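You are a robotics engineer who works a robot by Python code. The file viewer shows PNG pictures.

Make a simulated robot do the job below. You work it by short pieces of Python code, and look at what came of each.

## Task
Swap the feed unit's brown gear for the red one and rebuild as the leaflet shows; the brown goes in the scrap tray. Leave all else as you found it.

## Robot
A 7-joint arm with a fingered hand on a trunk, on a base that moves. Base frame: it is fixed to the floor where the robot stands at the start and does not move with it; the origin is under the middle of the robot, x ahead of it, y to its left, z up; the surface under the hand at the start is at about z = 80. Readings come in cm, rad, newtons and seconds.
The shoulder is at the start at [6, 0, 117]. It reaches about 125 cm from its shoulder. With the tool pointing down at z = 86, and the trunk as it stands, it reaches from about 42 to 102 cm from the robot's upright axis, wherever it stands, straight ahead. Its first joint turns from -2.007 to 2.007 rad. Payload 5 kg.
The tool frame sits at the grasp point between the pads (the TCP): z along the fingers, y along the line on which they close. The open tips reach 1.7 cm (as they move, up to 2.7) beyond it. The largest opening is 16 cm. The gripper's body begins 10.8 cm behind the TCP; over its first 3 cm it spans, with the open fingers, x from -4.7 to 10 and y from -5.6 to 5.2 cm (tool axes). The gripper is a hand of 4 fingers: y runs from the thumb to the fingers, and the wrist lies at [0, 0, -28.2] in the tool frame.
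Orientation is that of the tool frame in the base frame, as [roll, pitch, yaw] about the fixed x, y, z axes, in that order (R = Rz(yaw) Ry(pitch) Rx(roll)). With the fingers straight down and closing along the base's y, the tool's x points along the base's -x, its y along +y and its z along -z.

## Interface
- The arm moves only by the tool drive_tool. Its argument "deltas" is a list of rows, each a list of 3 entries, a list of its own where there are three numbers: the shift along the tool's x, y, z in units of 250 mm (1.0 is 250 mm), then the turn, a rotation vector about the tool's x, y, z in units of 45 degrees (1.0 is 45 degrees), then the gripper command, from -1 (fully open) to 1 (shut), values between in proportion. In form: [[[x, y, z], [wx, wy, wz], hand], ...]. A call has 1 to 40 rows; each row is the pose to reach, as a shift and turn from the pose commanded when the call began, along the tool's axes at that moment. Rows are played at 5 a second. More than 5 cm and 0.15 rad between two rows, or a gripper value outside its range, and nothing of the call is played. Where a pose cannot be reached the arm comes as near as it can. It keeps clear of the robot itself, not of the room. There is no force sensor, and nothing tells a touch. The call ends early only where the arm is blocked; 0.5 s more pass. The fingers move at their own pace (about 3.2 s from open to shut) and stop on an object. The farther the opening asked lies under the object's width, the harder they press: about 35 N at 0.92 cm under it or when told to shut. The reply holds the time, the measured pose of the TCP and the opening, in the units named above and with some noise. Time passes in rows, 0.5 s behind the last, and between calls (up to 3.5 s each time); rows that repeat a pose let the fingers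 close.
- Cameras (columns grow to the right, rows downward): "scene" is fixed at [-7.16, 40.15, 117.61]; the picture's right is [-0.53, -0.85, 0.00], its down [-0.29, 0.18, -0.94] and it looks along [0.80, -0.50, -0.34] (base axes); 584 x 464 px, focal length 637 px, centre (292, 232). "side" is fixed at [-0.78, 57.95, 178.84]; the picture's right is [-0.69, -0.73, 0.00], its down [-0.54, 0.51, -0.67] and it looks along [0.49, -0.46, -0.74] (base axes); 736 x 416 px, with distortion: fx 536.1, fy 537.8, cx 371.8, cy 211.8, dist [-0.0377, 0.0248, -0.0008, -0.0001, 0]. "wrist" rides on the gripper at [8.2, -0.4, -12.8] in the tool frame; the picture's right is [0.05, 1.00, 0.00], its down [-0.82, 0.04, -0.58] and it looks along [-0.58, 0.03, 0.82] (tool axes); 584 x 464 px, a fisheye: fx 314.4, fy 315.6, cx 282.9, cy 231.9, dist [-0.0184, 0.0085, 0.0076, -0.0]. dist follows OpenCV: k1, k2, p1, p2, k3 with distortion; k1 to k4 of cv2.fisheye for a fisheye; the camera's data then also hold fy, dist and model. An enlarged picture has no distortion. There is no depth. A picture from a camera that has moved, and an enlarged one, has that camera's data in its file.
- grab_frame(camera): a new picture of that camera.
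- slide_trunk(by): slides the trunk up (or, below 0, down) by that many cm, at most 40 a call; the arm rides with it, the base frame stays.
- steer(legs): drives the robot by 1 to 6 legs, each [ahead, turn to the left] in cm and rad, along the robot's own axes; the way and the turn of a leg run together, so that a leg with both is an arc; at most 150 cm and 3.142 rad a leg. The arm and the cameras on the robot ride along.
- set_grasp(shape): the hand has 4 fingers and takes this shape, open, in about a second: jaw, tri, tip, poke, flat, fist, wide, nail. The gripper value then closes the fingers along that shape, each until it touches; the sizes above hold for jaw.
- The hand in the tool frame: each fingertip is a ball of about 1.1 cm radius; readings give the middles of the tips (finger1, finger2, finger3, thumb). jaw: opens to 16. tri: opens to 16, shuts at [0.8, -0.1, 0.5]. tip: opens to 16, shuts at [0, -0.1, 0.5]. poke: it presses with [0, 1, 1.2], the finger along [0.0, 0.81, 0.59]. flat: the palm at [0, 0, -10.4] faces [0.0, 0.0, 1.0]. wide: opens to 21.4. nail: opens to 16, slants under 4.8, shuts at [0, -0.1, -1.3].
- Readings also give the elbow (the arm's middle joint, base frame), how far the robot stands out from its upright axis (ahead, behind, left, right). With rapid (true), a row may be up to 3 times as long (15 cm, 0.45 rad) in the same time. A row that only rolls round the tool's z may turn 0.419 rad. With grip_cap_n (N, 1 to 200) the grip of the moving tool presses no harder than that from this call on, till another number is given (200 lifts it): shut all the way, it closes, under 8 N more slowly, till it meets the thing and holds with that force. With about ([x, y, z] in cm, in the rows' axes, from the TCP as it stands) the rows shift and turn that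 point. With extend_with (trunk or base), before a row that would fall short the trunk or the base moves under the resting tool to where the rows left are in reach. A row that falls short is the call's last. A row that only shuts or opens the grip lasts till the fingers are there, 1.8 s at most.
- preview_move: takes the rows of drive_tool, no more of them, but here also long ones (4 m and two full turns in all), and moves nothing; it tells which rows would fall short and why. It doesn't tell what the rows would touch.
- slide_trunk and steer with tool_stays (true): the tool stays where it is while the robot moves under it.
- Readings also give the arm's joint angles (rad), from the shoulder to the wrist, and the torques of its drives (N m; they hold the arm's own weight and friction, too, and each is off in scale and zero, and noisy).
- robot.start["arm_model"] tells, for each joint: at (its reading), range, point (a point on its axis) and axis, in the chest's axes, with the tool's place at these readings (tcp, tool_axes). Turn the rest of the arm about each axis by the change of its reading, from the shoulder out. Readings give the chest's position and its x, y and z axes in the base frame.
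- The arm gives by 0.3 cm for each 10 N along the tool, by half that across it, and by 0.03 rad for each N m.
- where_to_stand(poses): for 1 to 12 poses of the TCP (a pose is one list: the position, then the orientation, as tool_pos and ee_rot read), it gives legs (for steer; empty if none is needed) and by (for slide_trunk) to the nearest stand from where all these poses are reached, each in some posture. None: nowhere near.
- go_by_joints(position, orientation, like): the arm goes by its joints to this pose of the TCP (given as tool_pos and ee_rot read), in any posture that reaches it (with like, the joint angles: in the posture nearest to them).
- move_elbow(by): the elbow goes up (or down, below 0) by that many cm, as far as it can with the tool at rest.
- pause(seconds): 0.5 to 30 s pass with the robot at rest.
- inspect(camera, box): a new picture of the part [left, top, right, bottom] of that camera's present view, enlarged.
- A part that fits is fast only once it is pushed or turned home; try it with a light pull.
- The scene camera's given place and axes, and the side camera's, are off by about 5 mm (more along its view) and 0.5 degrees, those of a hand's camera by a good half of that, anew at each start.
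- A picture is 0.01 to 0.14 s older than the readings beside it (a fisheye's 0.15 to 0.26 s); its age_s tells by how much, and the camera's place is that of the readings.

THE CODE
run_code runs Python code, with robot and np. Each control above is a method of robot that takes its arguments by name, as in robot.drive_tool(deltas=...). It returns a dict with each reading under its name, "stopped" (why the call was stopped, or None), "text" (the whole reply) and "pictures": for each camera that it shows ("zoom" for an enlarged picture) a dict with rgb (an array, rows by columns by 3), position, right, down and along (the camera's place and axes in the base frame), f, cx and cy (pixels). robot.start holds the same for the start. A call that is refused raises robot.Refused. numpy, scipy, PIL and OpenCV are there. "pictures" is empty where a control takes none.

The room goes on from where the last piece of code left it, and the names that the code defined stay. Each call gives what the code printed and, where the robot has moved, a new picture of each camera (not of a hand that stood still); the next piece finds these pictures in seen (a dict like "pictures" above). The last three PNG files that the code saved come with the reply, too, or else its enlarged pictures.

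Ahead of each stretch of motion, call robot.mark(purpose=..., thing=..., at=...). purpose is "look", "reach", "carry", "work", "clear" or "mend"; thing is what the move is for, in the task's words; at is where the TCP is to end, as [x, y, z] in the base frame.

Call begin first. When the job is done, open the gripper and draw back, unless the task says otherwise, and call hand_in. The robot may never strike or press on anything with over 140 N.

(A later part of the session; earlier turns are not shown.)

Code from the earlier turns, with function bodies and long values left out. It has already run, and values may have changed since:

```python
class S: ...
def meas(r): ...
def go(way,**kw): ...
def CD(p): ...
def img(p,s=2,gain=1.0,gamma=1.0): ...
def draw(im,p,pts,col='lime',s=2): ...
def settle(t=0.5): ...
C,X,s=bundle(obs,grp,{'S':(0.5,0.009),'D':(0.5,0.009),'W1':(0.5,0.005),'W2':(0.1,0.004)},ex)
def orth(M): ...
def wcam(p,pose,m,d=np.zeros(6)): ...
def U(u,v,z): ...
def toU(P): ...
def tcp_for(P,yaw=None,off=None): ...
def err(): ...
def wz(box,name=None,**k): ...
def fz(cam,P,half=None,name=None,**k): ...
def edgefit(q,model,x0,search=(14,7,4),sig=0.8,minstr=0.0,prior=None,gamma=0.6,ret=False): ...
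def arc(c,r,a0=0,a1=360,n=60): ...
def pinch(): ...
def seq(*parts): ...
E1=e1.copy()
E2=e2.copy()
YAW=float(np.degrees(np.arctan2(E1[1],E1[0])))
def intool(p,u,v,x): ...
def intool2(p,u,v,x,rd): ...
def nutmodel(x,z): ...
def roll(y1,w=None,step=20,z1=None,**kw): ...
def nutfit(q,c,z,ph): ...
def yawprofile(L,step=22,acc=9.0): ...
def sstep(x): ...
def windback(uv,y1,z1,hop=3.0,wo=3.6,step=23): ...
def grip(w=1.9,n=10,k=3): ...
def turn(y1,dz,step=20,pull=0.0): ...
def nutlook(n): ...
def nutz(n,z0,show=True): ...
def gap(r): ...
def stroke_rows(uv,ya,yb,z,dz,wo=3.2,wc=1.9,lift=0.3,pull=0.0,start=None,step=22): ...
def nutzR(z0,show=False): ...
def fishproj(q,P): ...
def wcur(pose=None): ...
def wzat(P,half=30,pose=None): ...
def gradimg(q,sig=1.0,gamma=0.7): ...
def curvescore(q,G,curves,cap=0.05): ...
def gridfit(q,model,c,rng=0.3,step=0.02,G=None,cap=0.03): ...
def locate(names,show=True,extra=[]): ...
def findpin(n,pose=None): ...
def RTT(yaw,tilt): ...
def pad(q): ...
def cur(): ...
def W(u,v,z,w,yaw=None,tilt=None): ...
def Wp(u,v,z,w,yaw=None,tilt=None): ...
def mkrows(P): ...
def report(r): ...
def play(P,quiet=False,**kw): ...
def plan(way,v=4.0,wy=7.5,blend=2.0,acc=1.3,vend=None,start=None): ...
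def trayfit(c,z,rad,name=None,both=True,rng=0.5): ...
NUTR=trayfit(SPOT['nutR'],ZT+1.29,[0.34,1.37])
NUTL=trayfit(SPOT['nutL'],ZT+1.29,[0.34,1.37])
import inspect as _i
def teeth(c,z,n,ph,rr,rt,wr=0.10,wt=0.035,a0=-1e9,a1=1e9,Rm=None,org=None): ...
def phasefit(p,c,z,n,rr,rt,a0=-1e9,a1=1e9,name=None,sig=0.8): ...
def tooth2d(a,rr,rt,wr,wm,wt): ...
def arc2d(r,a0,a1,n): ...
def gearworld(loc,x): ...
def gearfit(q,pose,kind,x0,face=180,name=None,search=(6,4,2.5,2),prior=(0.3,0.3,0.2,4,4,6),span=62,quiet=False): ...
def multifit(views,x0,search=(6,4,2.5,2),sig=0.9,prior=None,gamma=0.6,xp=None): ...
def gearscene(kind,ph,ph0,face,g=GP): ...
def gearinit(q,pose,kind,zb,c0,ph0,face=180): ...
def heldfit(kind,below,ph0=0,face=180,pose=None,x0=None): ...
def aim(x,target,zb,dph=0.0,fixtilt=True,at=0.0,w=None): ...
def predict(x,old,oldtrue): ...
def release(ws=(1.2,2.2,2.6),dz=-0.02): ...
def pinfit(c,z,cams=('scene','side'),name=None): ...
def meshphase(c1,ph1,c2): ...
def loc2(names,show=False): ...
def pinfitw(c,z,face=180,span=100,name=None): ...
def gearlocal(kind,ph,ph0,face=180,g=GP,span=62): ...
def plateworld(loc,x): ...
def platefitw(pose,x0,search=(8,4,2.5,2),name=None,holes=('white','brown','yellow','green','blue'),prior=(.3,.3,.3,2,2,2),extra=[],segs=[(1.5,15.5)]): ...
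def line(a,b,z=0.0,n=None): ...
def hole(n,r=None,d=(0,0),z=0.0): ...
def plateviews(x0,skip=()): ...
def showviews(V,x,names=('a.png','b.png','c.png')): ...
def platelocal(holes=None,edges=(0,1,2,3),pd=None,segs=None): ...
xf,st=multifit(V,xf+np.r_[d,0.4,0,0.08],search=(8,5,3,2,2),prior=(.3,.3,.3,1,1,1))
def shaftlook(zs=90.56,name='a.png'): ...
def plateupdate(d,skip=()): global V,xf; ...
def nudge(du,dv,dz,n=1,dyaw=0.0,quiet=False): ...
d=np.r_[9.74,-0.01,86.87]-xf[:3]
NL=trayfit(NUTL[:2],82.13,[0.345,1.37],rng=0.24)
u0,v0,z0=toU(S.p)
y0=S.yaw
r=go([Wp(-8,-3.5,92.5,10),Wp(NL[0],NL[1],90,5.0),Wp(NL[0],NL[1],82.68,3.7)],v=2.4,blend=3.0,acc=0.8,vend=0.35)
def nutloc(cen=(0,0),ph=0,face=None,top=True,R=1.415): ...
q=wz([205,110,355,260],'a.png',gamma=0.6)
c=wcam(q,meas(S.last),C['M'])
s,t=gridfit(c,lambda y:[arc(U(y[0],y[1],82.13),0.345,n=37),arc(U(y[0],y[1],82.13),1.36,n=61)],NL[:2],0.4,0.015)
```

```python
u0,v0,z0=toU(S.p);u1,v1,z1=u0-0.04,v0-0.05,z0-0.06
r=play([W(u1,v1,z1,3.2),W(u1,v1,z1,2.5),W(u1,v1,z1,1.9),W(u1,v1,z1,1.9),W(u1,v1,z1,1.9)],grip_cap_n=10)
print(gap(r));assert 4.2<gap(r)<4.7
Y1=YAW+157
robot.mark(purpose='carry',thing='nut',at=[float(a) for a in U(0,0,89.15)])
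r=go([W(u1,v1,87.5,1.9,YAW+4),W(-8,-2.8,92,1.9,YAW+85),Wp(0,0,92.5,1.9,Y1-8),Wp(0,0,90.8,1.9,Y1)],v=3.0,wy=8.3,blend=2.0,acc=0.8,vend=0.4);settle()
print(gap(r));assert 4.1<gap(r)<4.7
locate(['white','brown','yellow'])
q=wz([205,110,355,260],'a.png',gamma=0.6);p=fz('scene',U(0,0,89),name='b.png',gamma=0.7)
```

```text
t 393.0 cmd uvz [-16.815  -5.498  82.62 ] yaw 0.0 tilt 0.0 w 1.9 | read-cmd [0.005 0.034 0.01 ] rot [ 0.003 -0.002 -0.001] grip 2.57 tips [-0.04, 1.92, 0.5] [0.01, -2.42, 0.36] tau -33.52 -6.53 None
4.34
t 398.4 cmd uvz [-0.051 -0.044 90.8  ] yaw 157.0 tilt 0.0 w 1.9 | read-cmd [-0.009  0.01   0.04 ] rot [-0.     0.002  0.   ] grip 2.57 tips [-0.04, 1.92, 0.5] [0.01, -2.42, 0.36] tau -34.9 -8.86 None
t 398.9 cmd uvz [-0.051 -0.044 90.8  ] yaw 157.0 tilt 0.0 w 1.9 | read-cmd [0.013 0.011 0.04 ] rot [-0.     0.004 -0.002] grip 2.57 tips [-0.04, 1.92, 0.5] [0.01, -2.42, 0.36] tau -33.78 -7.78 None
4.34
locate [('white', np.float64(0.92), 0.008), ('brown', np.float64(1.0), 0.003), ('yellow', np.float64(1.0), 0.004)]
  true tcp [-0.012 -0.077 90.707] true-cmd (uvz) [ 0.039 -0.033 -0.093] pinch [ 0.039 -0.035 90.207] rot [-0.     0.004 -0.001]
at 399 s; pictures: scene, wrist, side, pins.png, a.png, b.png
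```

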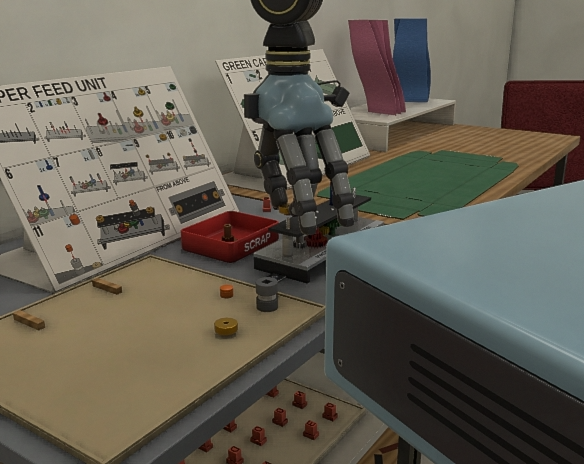

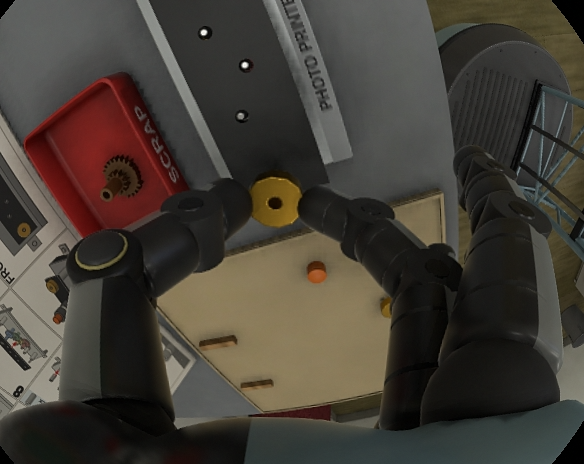

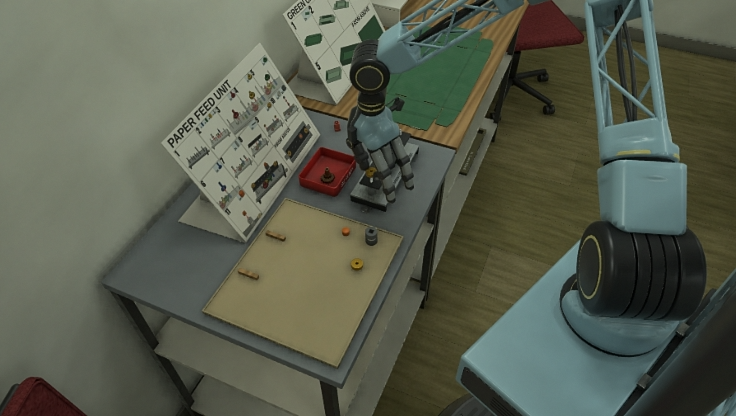

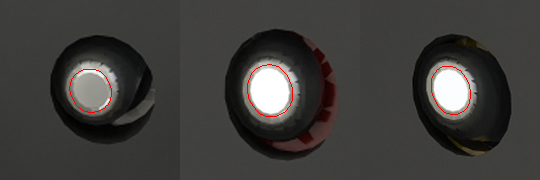

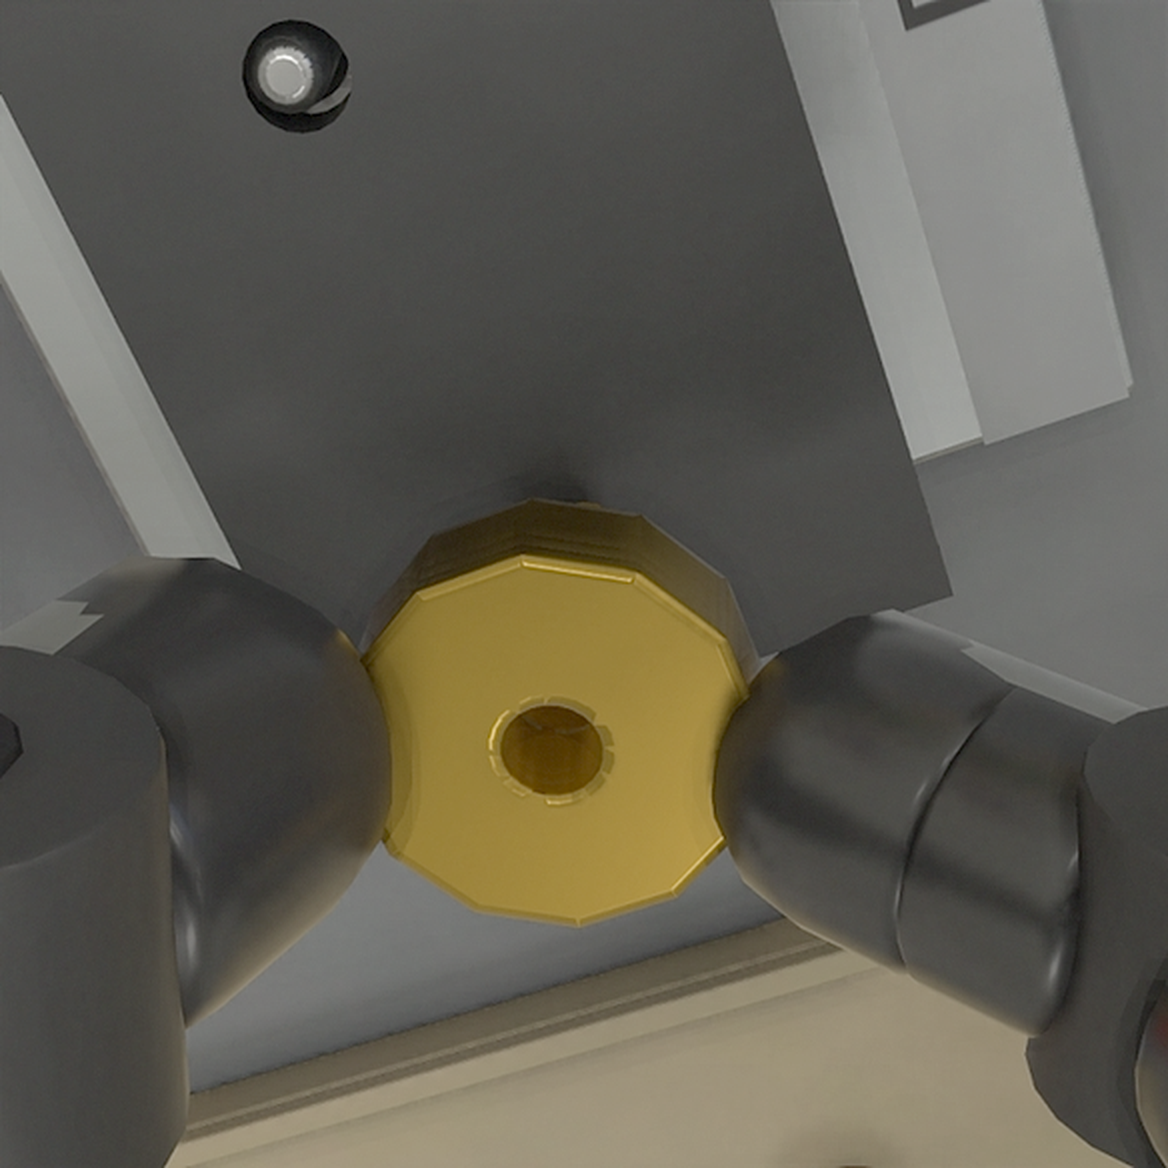

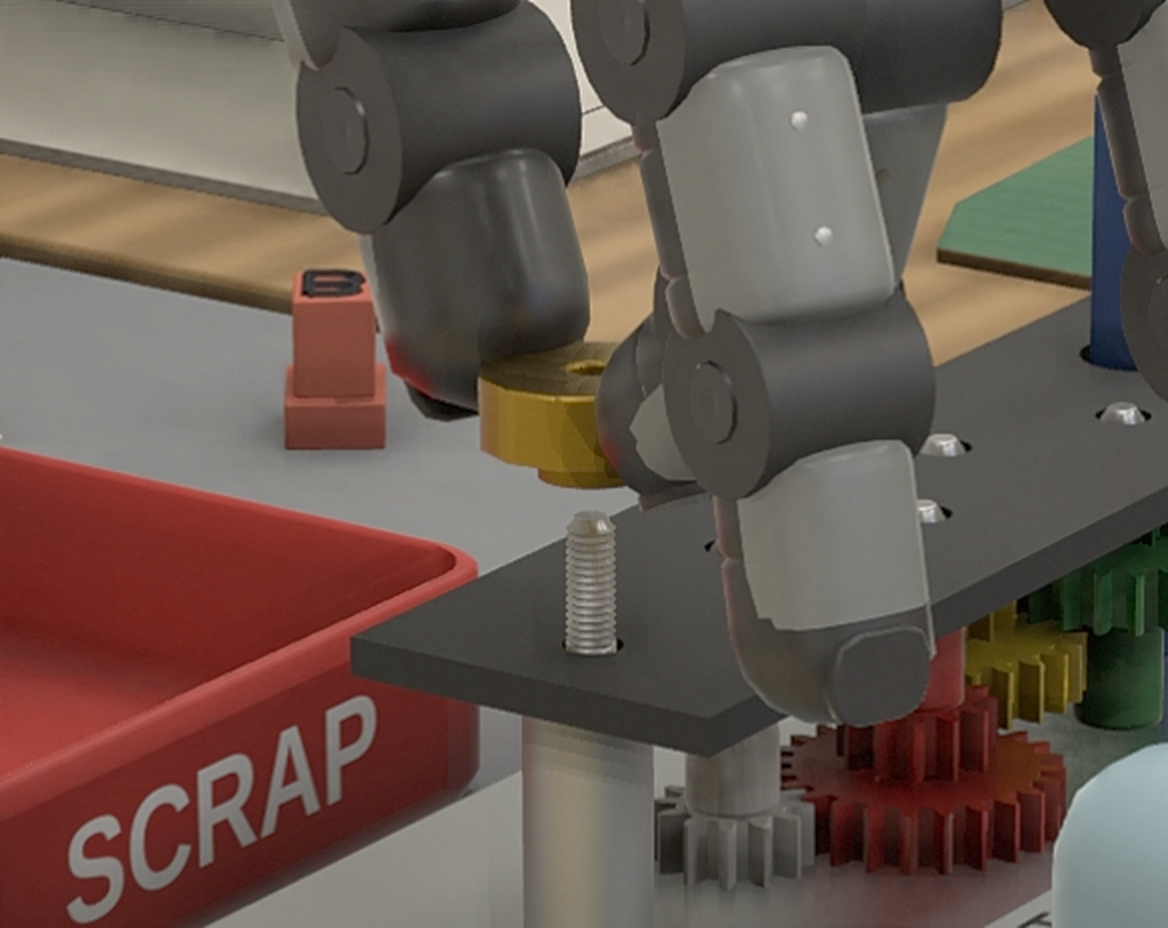

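```python
NP=dict(R=1.40,Rb=1.405,rb=0.335,h=0.9,rc=0.66)
def polyseg(ph,ph0,faces,half,R,z):
    out=[]
    for i in range(12):
        mid=ph0+30*i+15
        if min(abs((mid-f+180)%360-180) for f in faces)<half:
            a=np.radians([ph+30*i,ph+30*i+30]);Vx=np.c_[R*np.cos(a),R*np.sin(a),[z,z]];out.append(Vx[0]+np.linspace(.15,.85,7)[:,None]*(Vx[1]-Vx[0]))
    return out
def z3(a,z): return np.c_[a,np.full(len(a),z)]
def nutheld(top,pose=None,x0=None,scn=(-100,-10),show=True,usescene=True):
    pose=S.true if pose is None else pose;T=toU(pose[0]);face=180+S.yaw-YAW
    q=wz([225,145,330,250]);c=wcam(q,pose,C['M']);G=gradimg(c,1.2)
    mw0=lambda y,p0:polyseg(y,p0,[face+180],50,NP['R'],-0.02)+polyseg(y,p0,[face],50,NP['R'],-0.03)+polyseg(y,p0,[face],50,NP['Rb'],-NP['h'])+[z3(arc2d(NP['rb'],0,360,37),-0.02)]
    if x0 is None:
        s,t=gridfit(c,lambda y:[arc(U(y[0],y[1],top),NP['rb'],n=37),arc(U(y[0],y[1],top),1.37,face+140,face+220,30),arc(U(y[0],y[1],top),1.37,face-40,face+40,30)],T[:2],0.3,0.015,G=G)
        phs=np.arange(0,30,1.0);ph=phs[int(np.argmax([curvescore(c,G,gearworld(mw0(a,a),[*t,top,0,0]),0.03) for a in phs]))];x0=np.r_[t,top,0,0,ph]
    mw=lambda x:gearworld(mw0(x[5],x0[5]),x)
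    x1,st=multifit([(c,mw,1)],x0,search=(6,4,2.5,2),prior=(.3,.3,.01,5,5,5));x=x1
    p=fz('scene',U(T[0],T[1],top-0.5));d=toU(p['position'])-T;fs=np.degrees(np.arctan2(d[1],d[0]))%360
    ms=lambda x:gearworld(polyseg(x[5],x0[5],[fs+np.mean(scn)],(scn[1]-scn[0])/2,NP['Rb'],-NP['h'])+polyseg(x[5],x0[5],[fs+np.mean(scn)],(scn[1]-scn[0])/2,NP['Rb'],-0.03)+[z3(arc2d(NP['rc'],fs-75,fs+20,15),-1.285),z3(arc2d(NP['rb'],fs-170,fs-10,15),-0.01)],x)
    if usescene:
        Gs=gradimg(p,1.0);rd=toU(c['position'])-x1[:3];rd=rd/rd[2];ts=np.arange(-.35,.351,.01)
        sc=[curvescore(p,Gs,ms(x1+np.r_[rd*t,0,0,0]),0.03) for t in ts];x2=x1+np.r_[rd*ts[int(np.argmax(sc))],0,0,0]
        x,st=multifit([(c,mw,1),(p,ms,1.5)],x2,search=(3,2.5,2),prior=(.3,.3,.3,5,5,5))
    if show:
        for cam,m,nm,gm in((c,mw,'a.png',0.6),(p,ms,'b.png',0.7)):
            im=img(cam,gamma=gm)
            for a in m(x): draw(im,cam,a)
            im.save(nm)
    bot=toU(gearworld([np.array([[0,0,-1.285]])],x)[0][0])
    print('  nut wrist',np.round(x1,3),'\n   joint',np.round(x,3),st,'tcp above top',round(T[2]-x[2],3),'bottom',bot);return x,bot
xn,bot=nutheld(90.2)
```

```text
nut wrist [ 0.106  0.083 90.202 -2.854  1.757 17.075] 
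   joint [ 0.155  0.066 90.302 -2.229  1.186 16.94 ] [(0.22, 0.94), (0.74, 0.56)] tcp above top 0.405 bottom [ 0.129  0.016 89.018]
at 399 s; pictures: a.png, b.png
```

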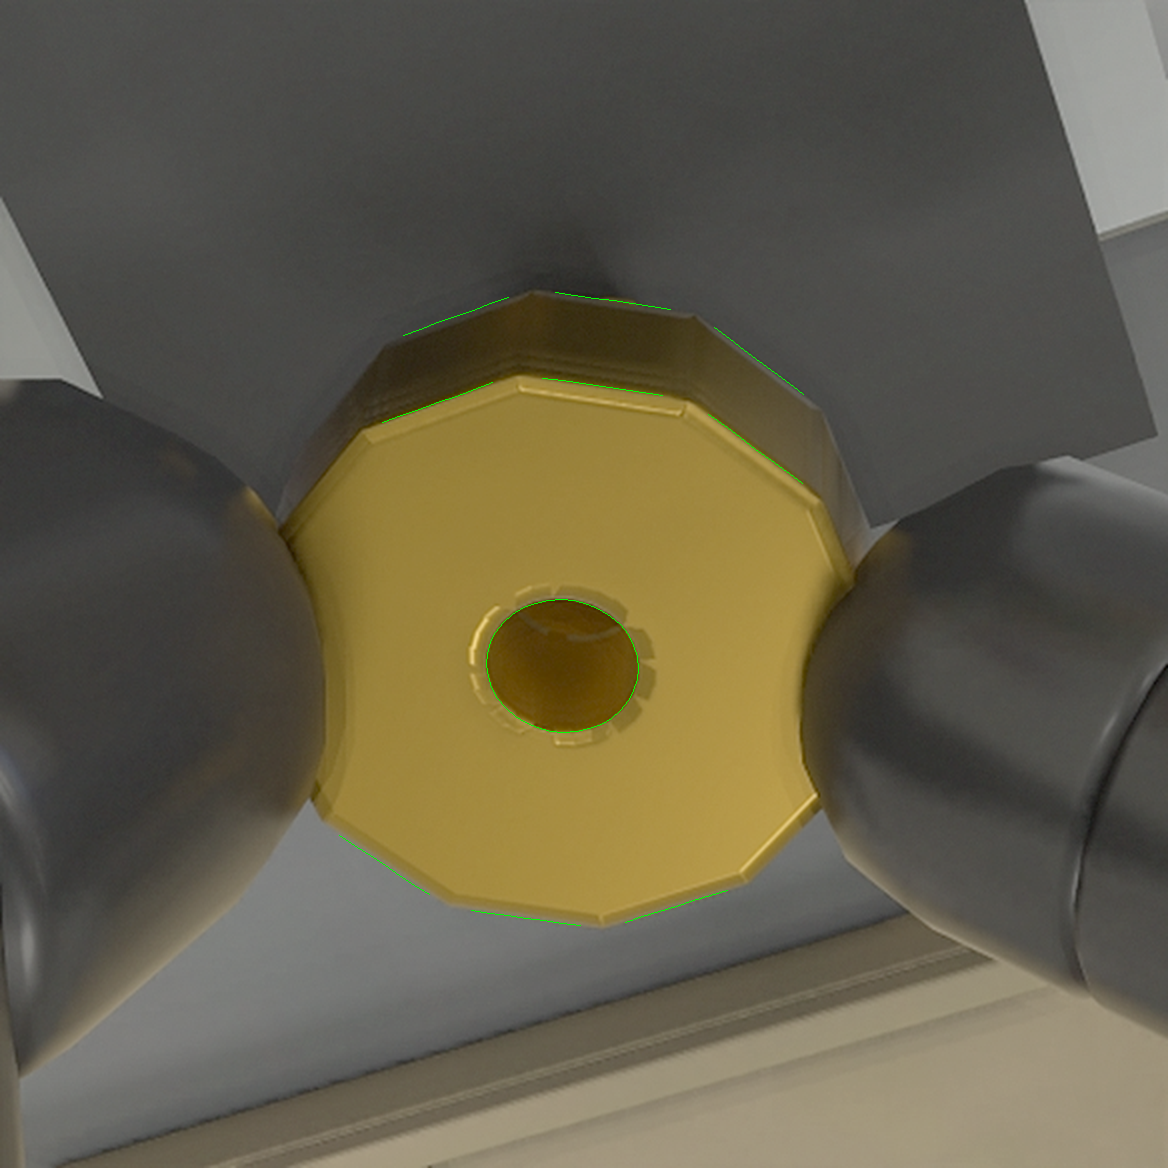

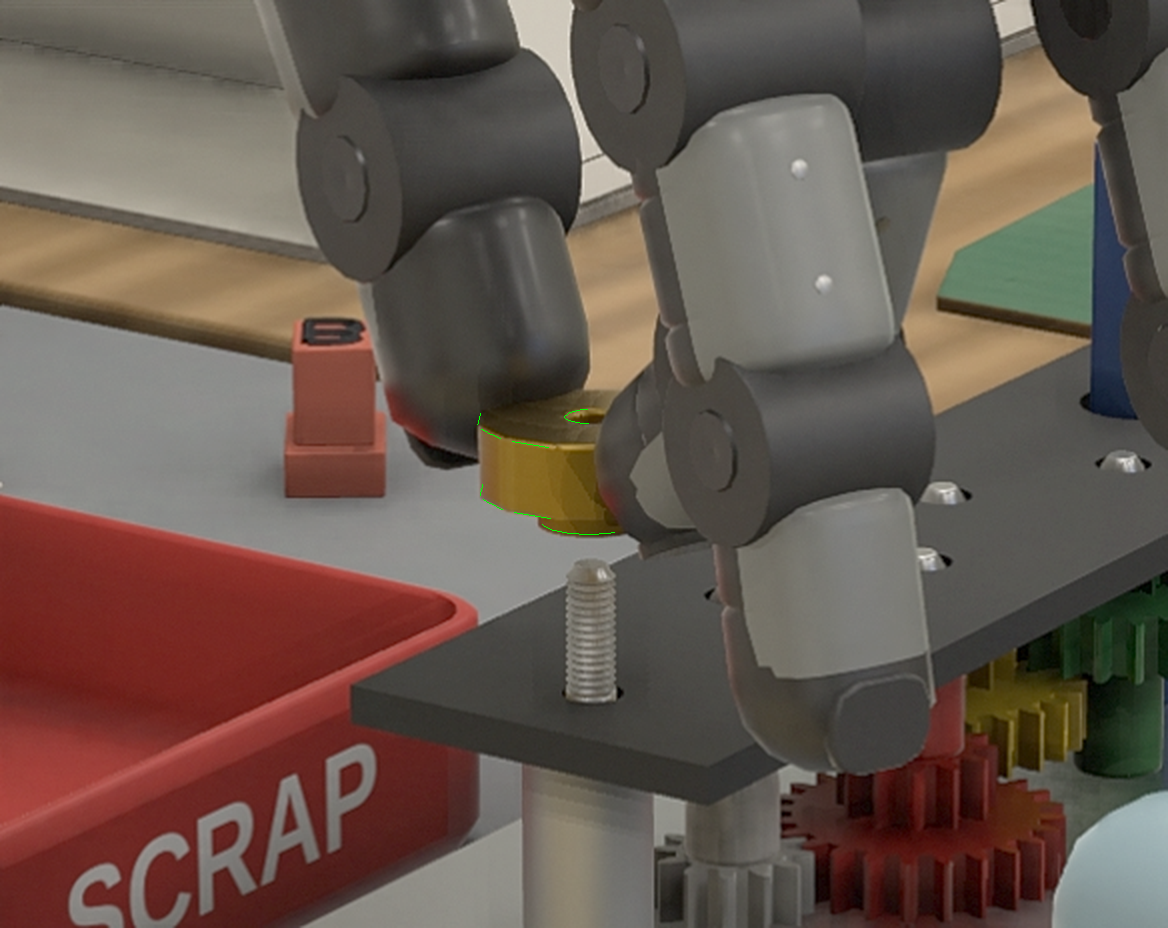

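```python
xa=xn.copy();xa[0]-=0.02
a=np.array(aim(xa,(0,0),88.60+1.285,at=-1.285));print(toU(a[:3]),a[5]);TILT=a[5]
ot=S.true;c0=cur();r=play([c0+(a-c0)*f for f in(0.35,0.75,1.0)]);settle()
locate(['white','brown','yellow'],show=False)
xn,bot=nutheld(None if False else predict(xn,None,ot)[2],x0=predict(xn,None,ot))
```

```text
[-0.189 -0.127 90.374] 2.514811900156912
t 399.8 cmd uvz [-0.189 -0.127 90.374] yaw 157.0 tilt 2.514811900156912 w 1.9 | read-cmd [ 0.035  0.003 -0.074] rot [ 0.001  0.004 -0.003] grip 2.57 tips [-0.04, 1.92, 0.5] [0.01, -2.42, 0.36] tau -34.0 -8.61 None
t 400.3 cmd uvz [-0.189 -0.127 90.374] yaw 157.0 tilt 2.514811900156912 w 1.9 | read-cmd [ 0.031 -0.006 -0.054] rot [ 0.001  0.004 -0.003] grip 2.57 tips [-0.04, 1.92, 0.5] [0.01, -2.42, 0.36] tau -34.02 -8.36 None
locate [('white', np.float64(0.95), 0.007), ('brown', np.float64(1.0), 0.007), ('yellow', np.float64(1.0), 0.007)]
  true tcp [-0.166 -0.101 90.325] true-cmd (uvz) [ 0.023  0.026 -0.049] pinch [-0.107 -0.04  89.828] rot [ 0.001 -0.04  -0.002]
  nut wrist [-0.098  0.111 89.711  0.161  1.689 16.696] 
   joint [ 0.008  0.058 89.928 -0.165  0.347 16.535] [(0.28, 0.97), (1.08, 0.45)] tcp above top 0.397 bottom [ 0.     0.054 88.643]
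at 400 s; pictures: scene, wrist, side, a.png, b.png
```

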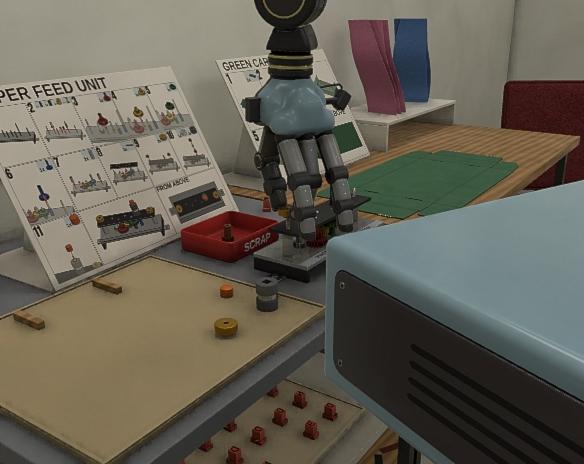

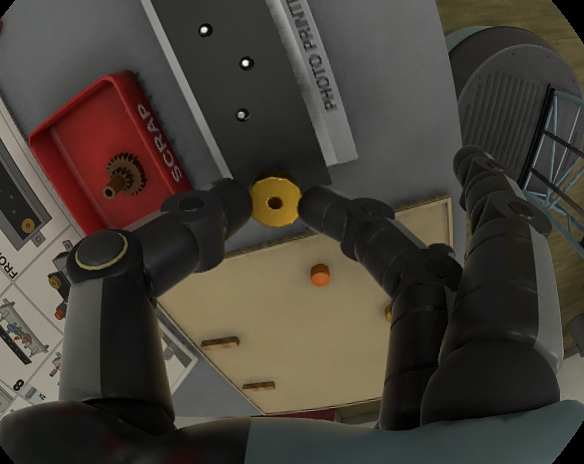

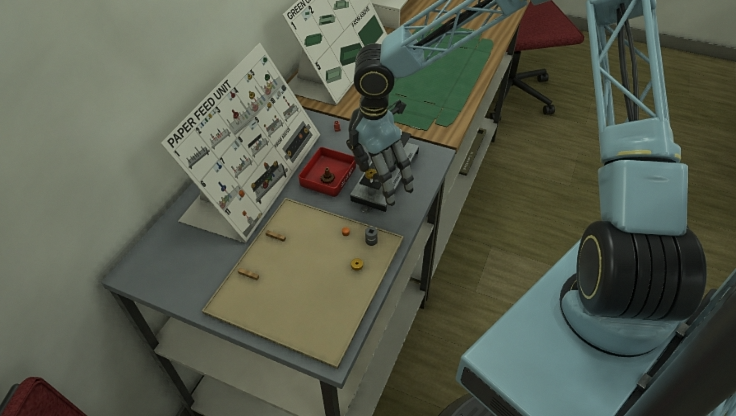

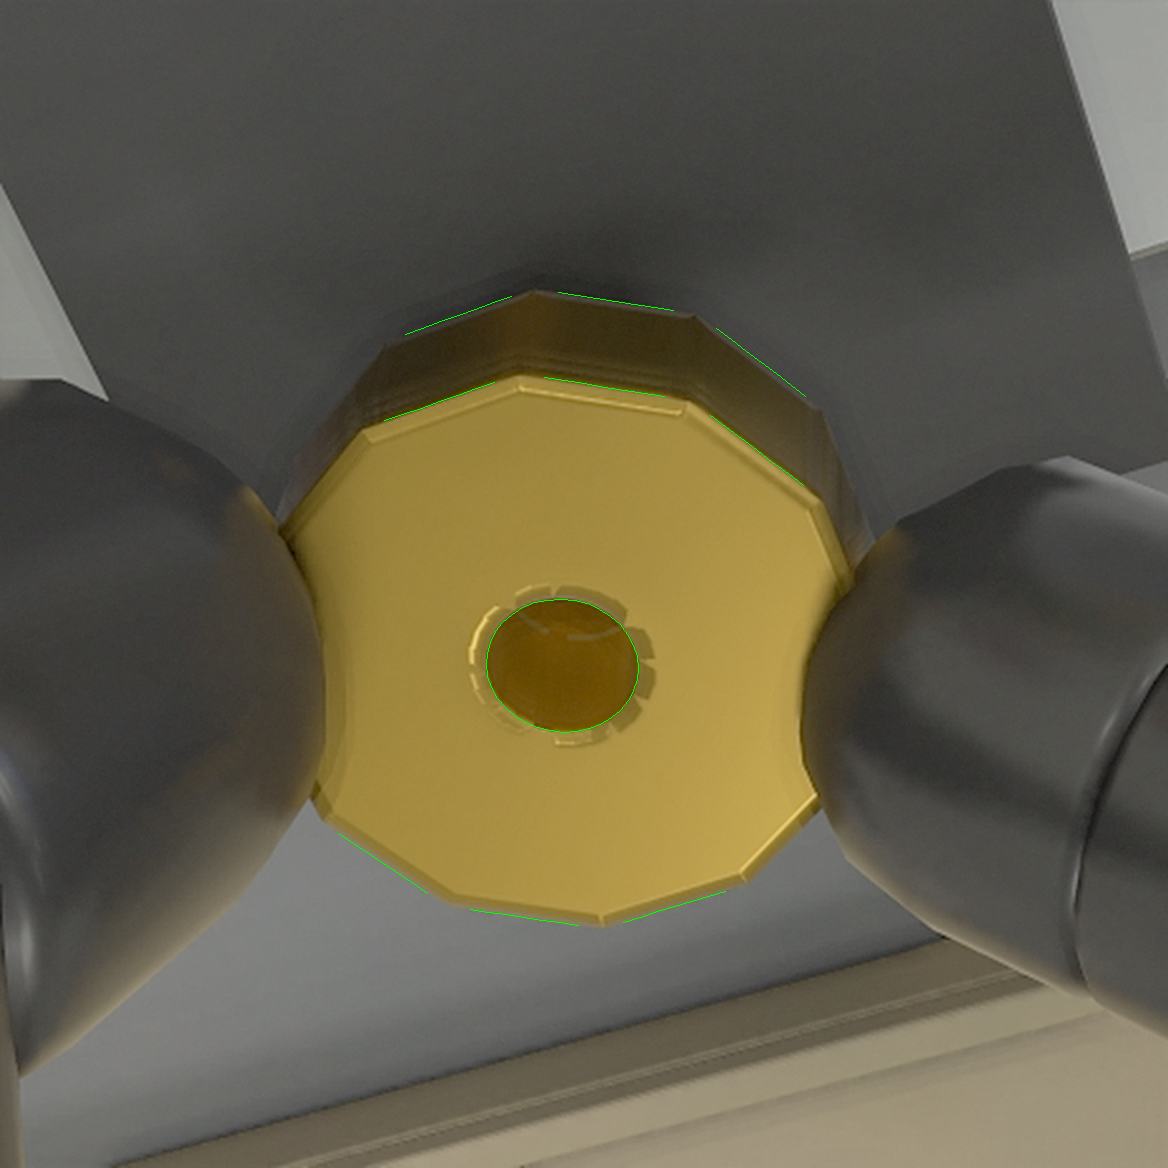

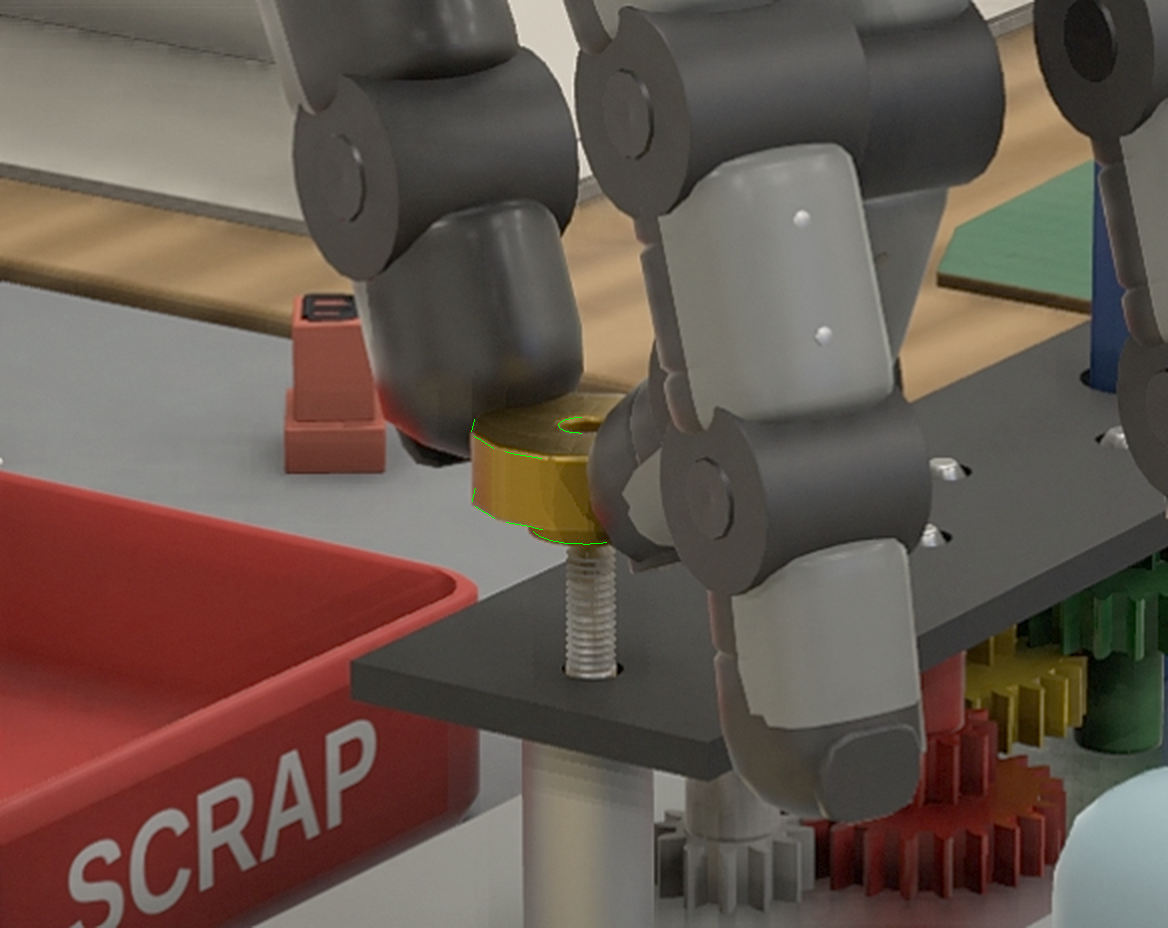

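```python
ot=S.true;c0=cur();dd=np.r_[0.01*E1-0.06*E2,0,0,0];dz=np.r_[0,0,-0.65,0,0,0]
play([c0+dd+dz*f for f in(0.05,0.3,0.7,1.0)]);settle()
locate(['white','brown','yellow'],show=False)
xp_=predict(xn,None,ot);xn,bot=nutheld(xp_[2],x0=xp_)
```

```text
t 401.6 cmd uvz [-0.179 -0.187 89.724] yaw 157.0 tilt 2.514811900156912 w 1.9 | read-cmd [0.036 0.014 0.066] rot [ 0.001  0.004 -0.003] grip 2.57 tips [-0.04, 1.92, 0.5] [0.0, -2.48, 0.36] tau -34.87 -6.87 None
t 402.1 cmd uvz [-0.179 -0.187 89.724] yaw 157.0 tilt 2.514811900156912 w 1.9 | read-cmd [0.036 0.014 0.066] rot [ 0.001  0.004 -0.003] grip 2.57 tips [-0.04, 1.92, 0.5] [0.0, -2.48, 0.36] tau -33.54 -8.54 None
locate [('white', np.float64(0.95), 0.009), ('brown', np.float64(1.0), 0.003), ('yellow', np.float64(1.0), 0.006)]
  true tcp [-0.193 -0.228 89.699] true-cmd (uvz) [-0.015 -0.041 -0.025] pinch [-0.135 -0.167 89.201] rot [ 0.001 -0.04  -0.002]
  nut wrist [-0.042 -0.038 89.228 -0.42  -0.73  16.839] 
   joint [-0.017 -0.05  89.282 -0.271 -0.817 16.79 ] [(0.23, 0.99), (0.76, 0.55)] tcp above top 0.416 bottom [ 0.001 -0.056 87.998]
at 402 s; pictures: scene, wrist, side, a.png, b.png
```

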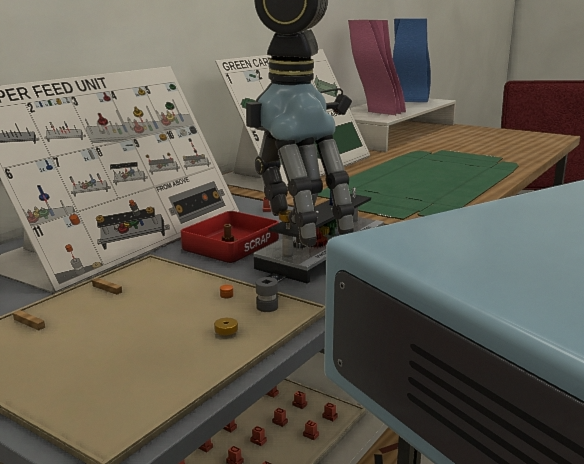

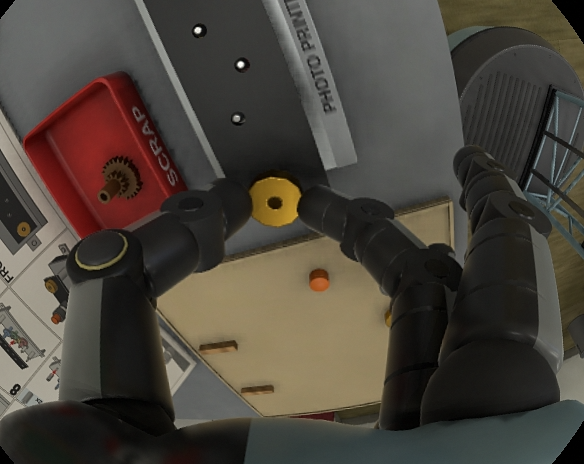

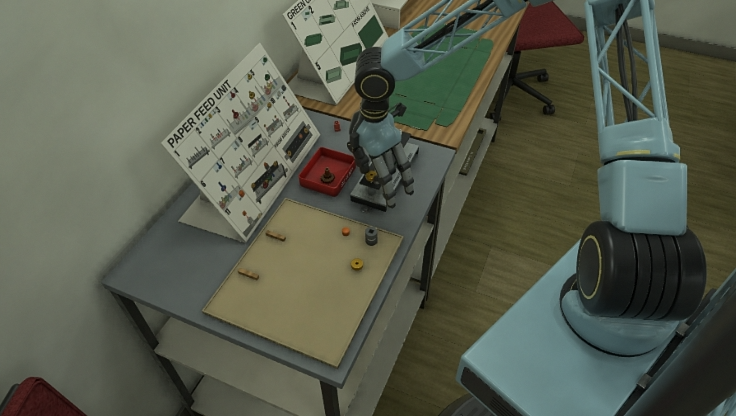

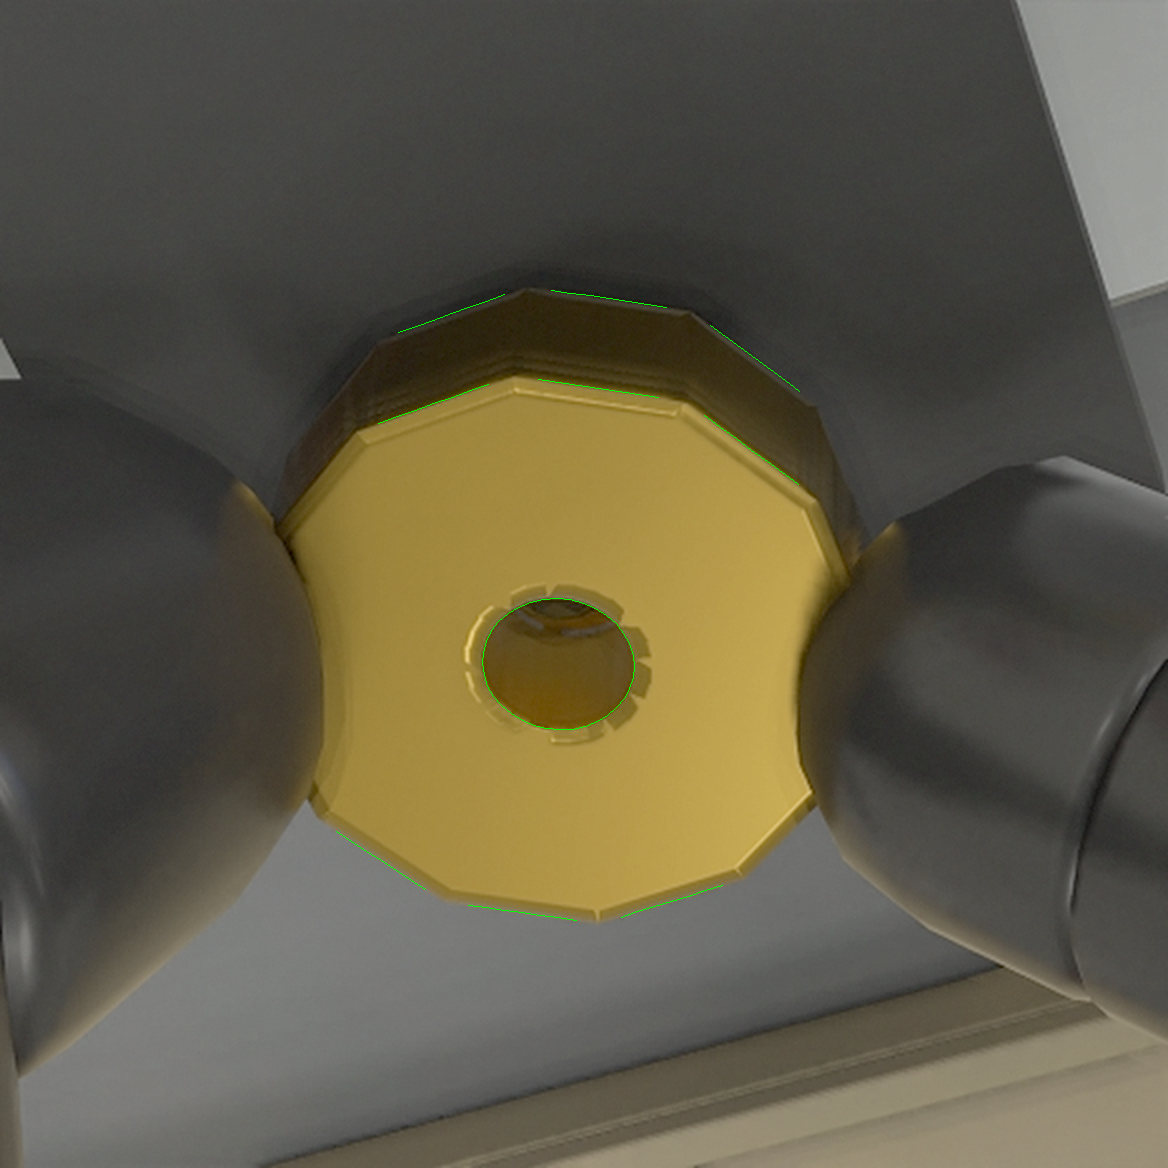

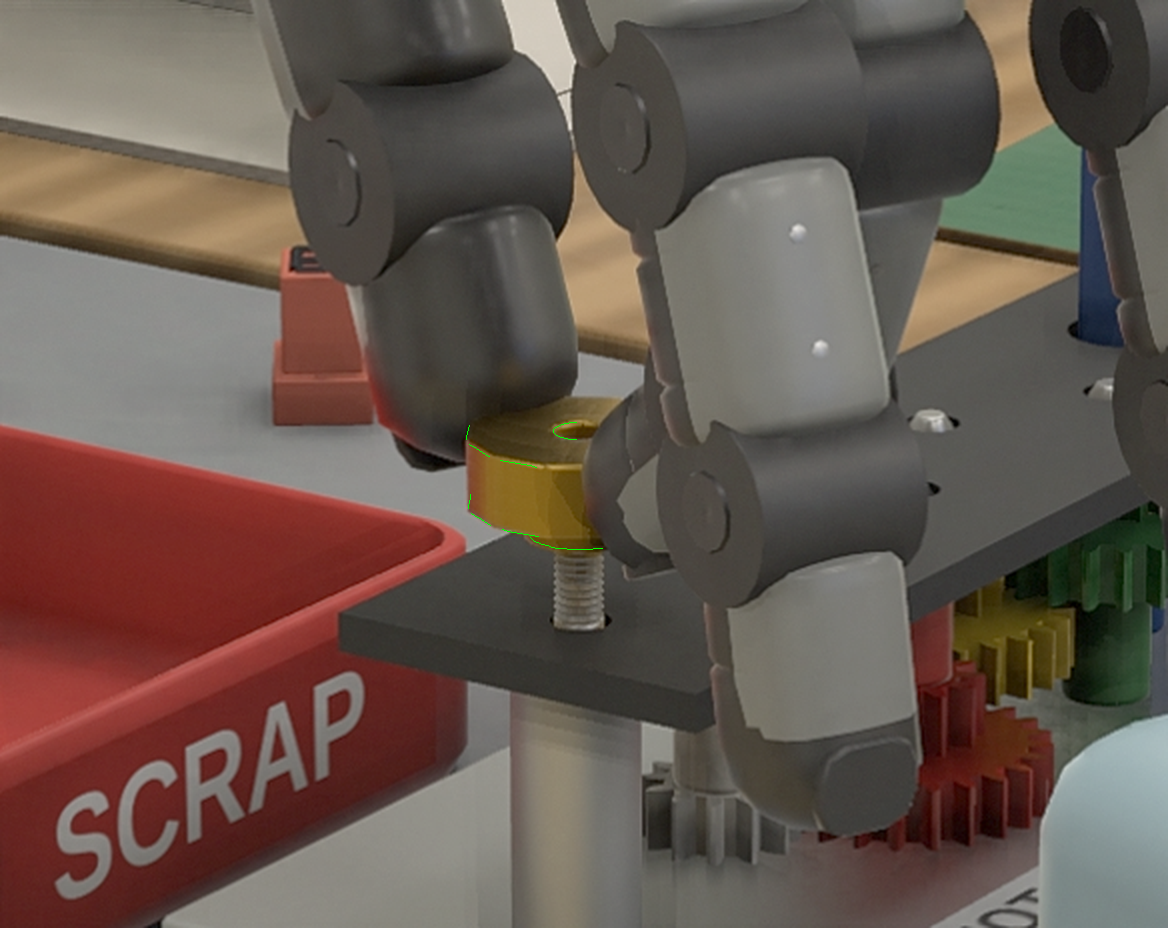

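```python
ot=S.true;c0=cur();dd=np.r_[0.01*E1+0.04*E2,0,0,0];dz=np.r_[0,0,-0.80,0,0,0]
play([c0+dd+dz*f for f in(0.15,0.45,0.75,0.93,1.0)]);settle()
locate(['white','brown','yellow'],show=False)
xp_=predict(xn,None,ot);xn,bot=nutheld(xp_[2],x0=xp_)
```

```text
t 403.3 cmd uvz [-0.169 -0.147 88.924] yaw 157.0 tilt 2.514811900156912 w 1.9 | read-cmd [0.006 0.027 0.196] rot [-0.     0.001 -0.003] grip 2.58 tips [-0.04, 1.92, 0.5] [0.0, -2.48, 0.36] tau -31.64 -7.32 None
t 403.8 cmd uvz [-0.169 -0.147 88.924] yaw 157.0 tilt 2.514811900156912 w 1.9 | read-cmd [0.006 0.027 0.186] rot [-0.001  0.005 -0.001] grip 2.55 tips [-0.04, 1.92, 0.5] [0.02, -2.46, 0.27] tau -33.45 -7.44 None
locate [('white', np.float64(0.96), 0.007), ('brown', np.float64(1.0), 0.006)]
  true tcp [-0.181 -0.15  88.943] true-cmd (uvz) [-0.012 -0.003  0.019] pinch [-0.122 -0.089 88.446] rot [-0.001 -0.038 -0.001]
  nut wrist [-0.02   0.019 88.525 -0.226 -0.645 16.815] 
   joint [ 0.003  0.009 88.575 -0.455 -0.481 16.842] [(0.22, 1.0), (0.9, 0.5)] tcp above top 0.368 bottom [ 0.013 -0.002 87.29 ]
at 404 s; pictures: scene, wrist, side, a.png, b.png
```

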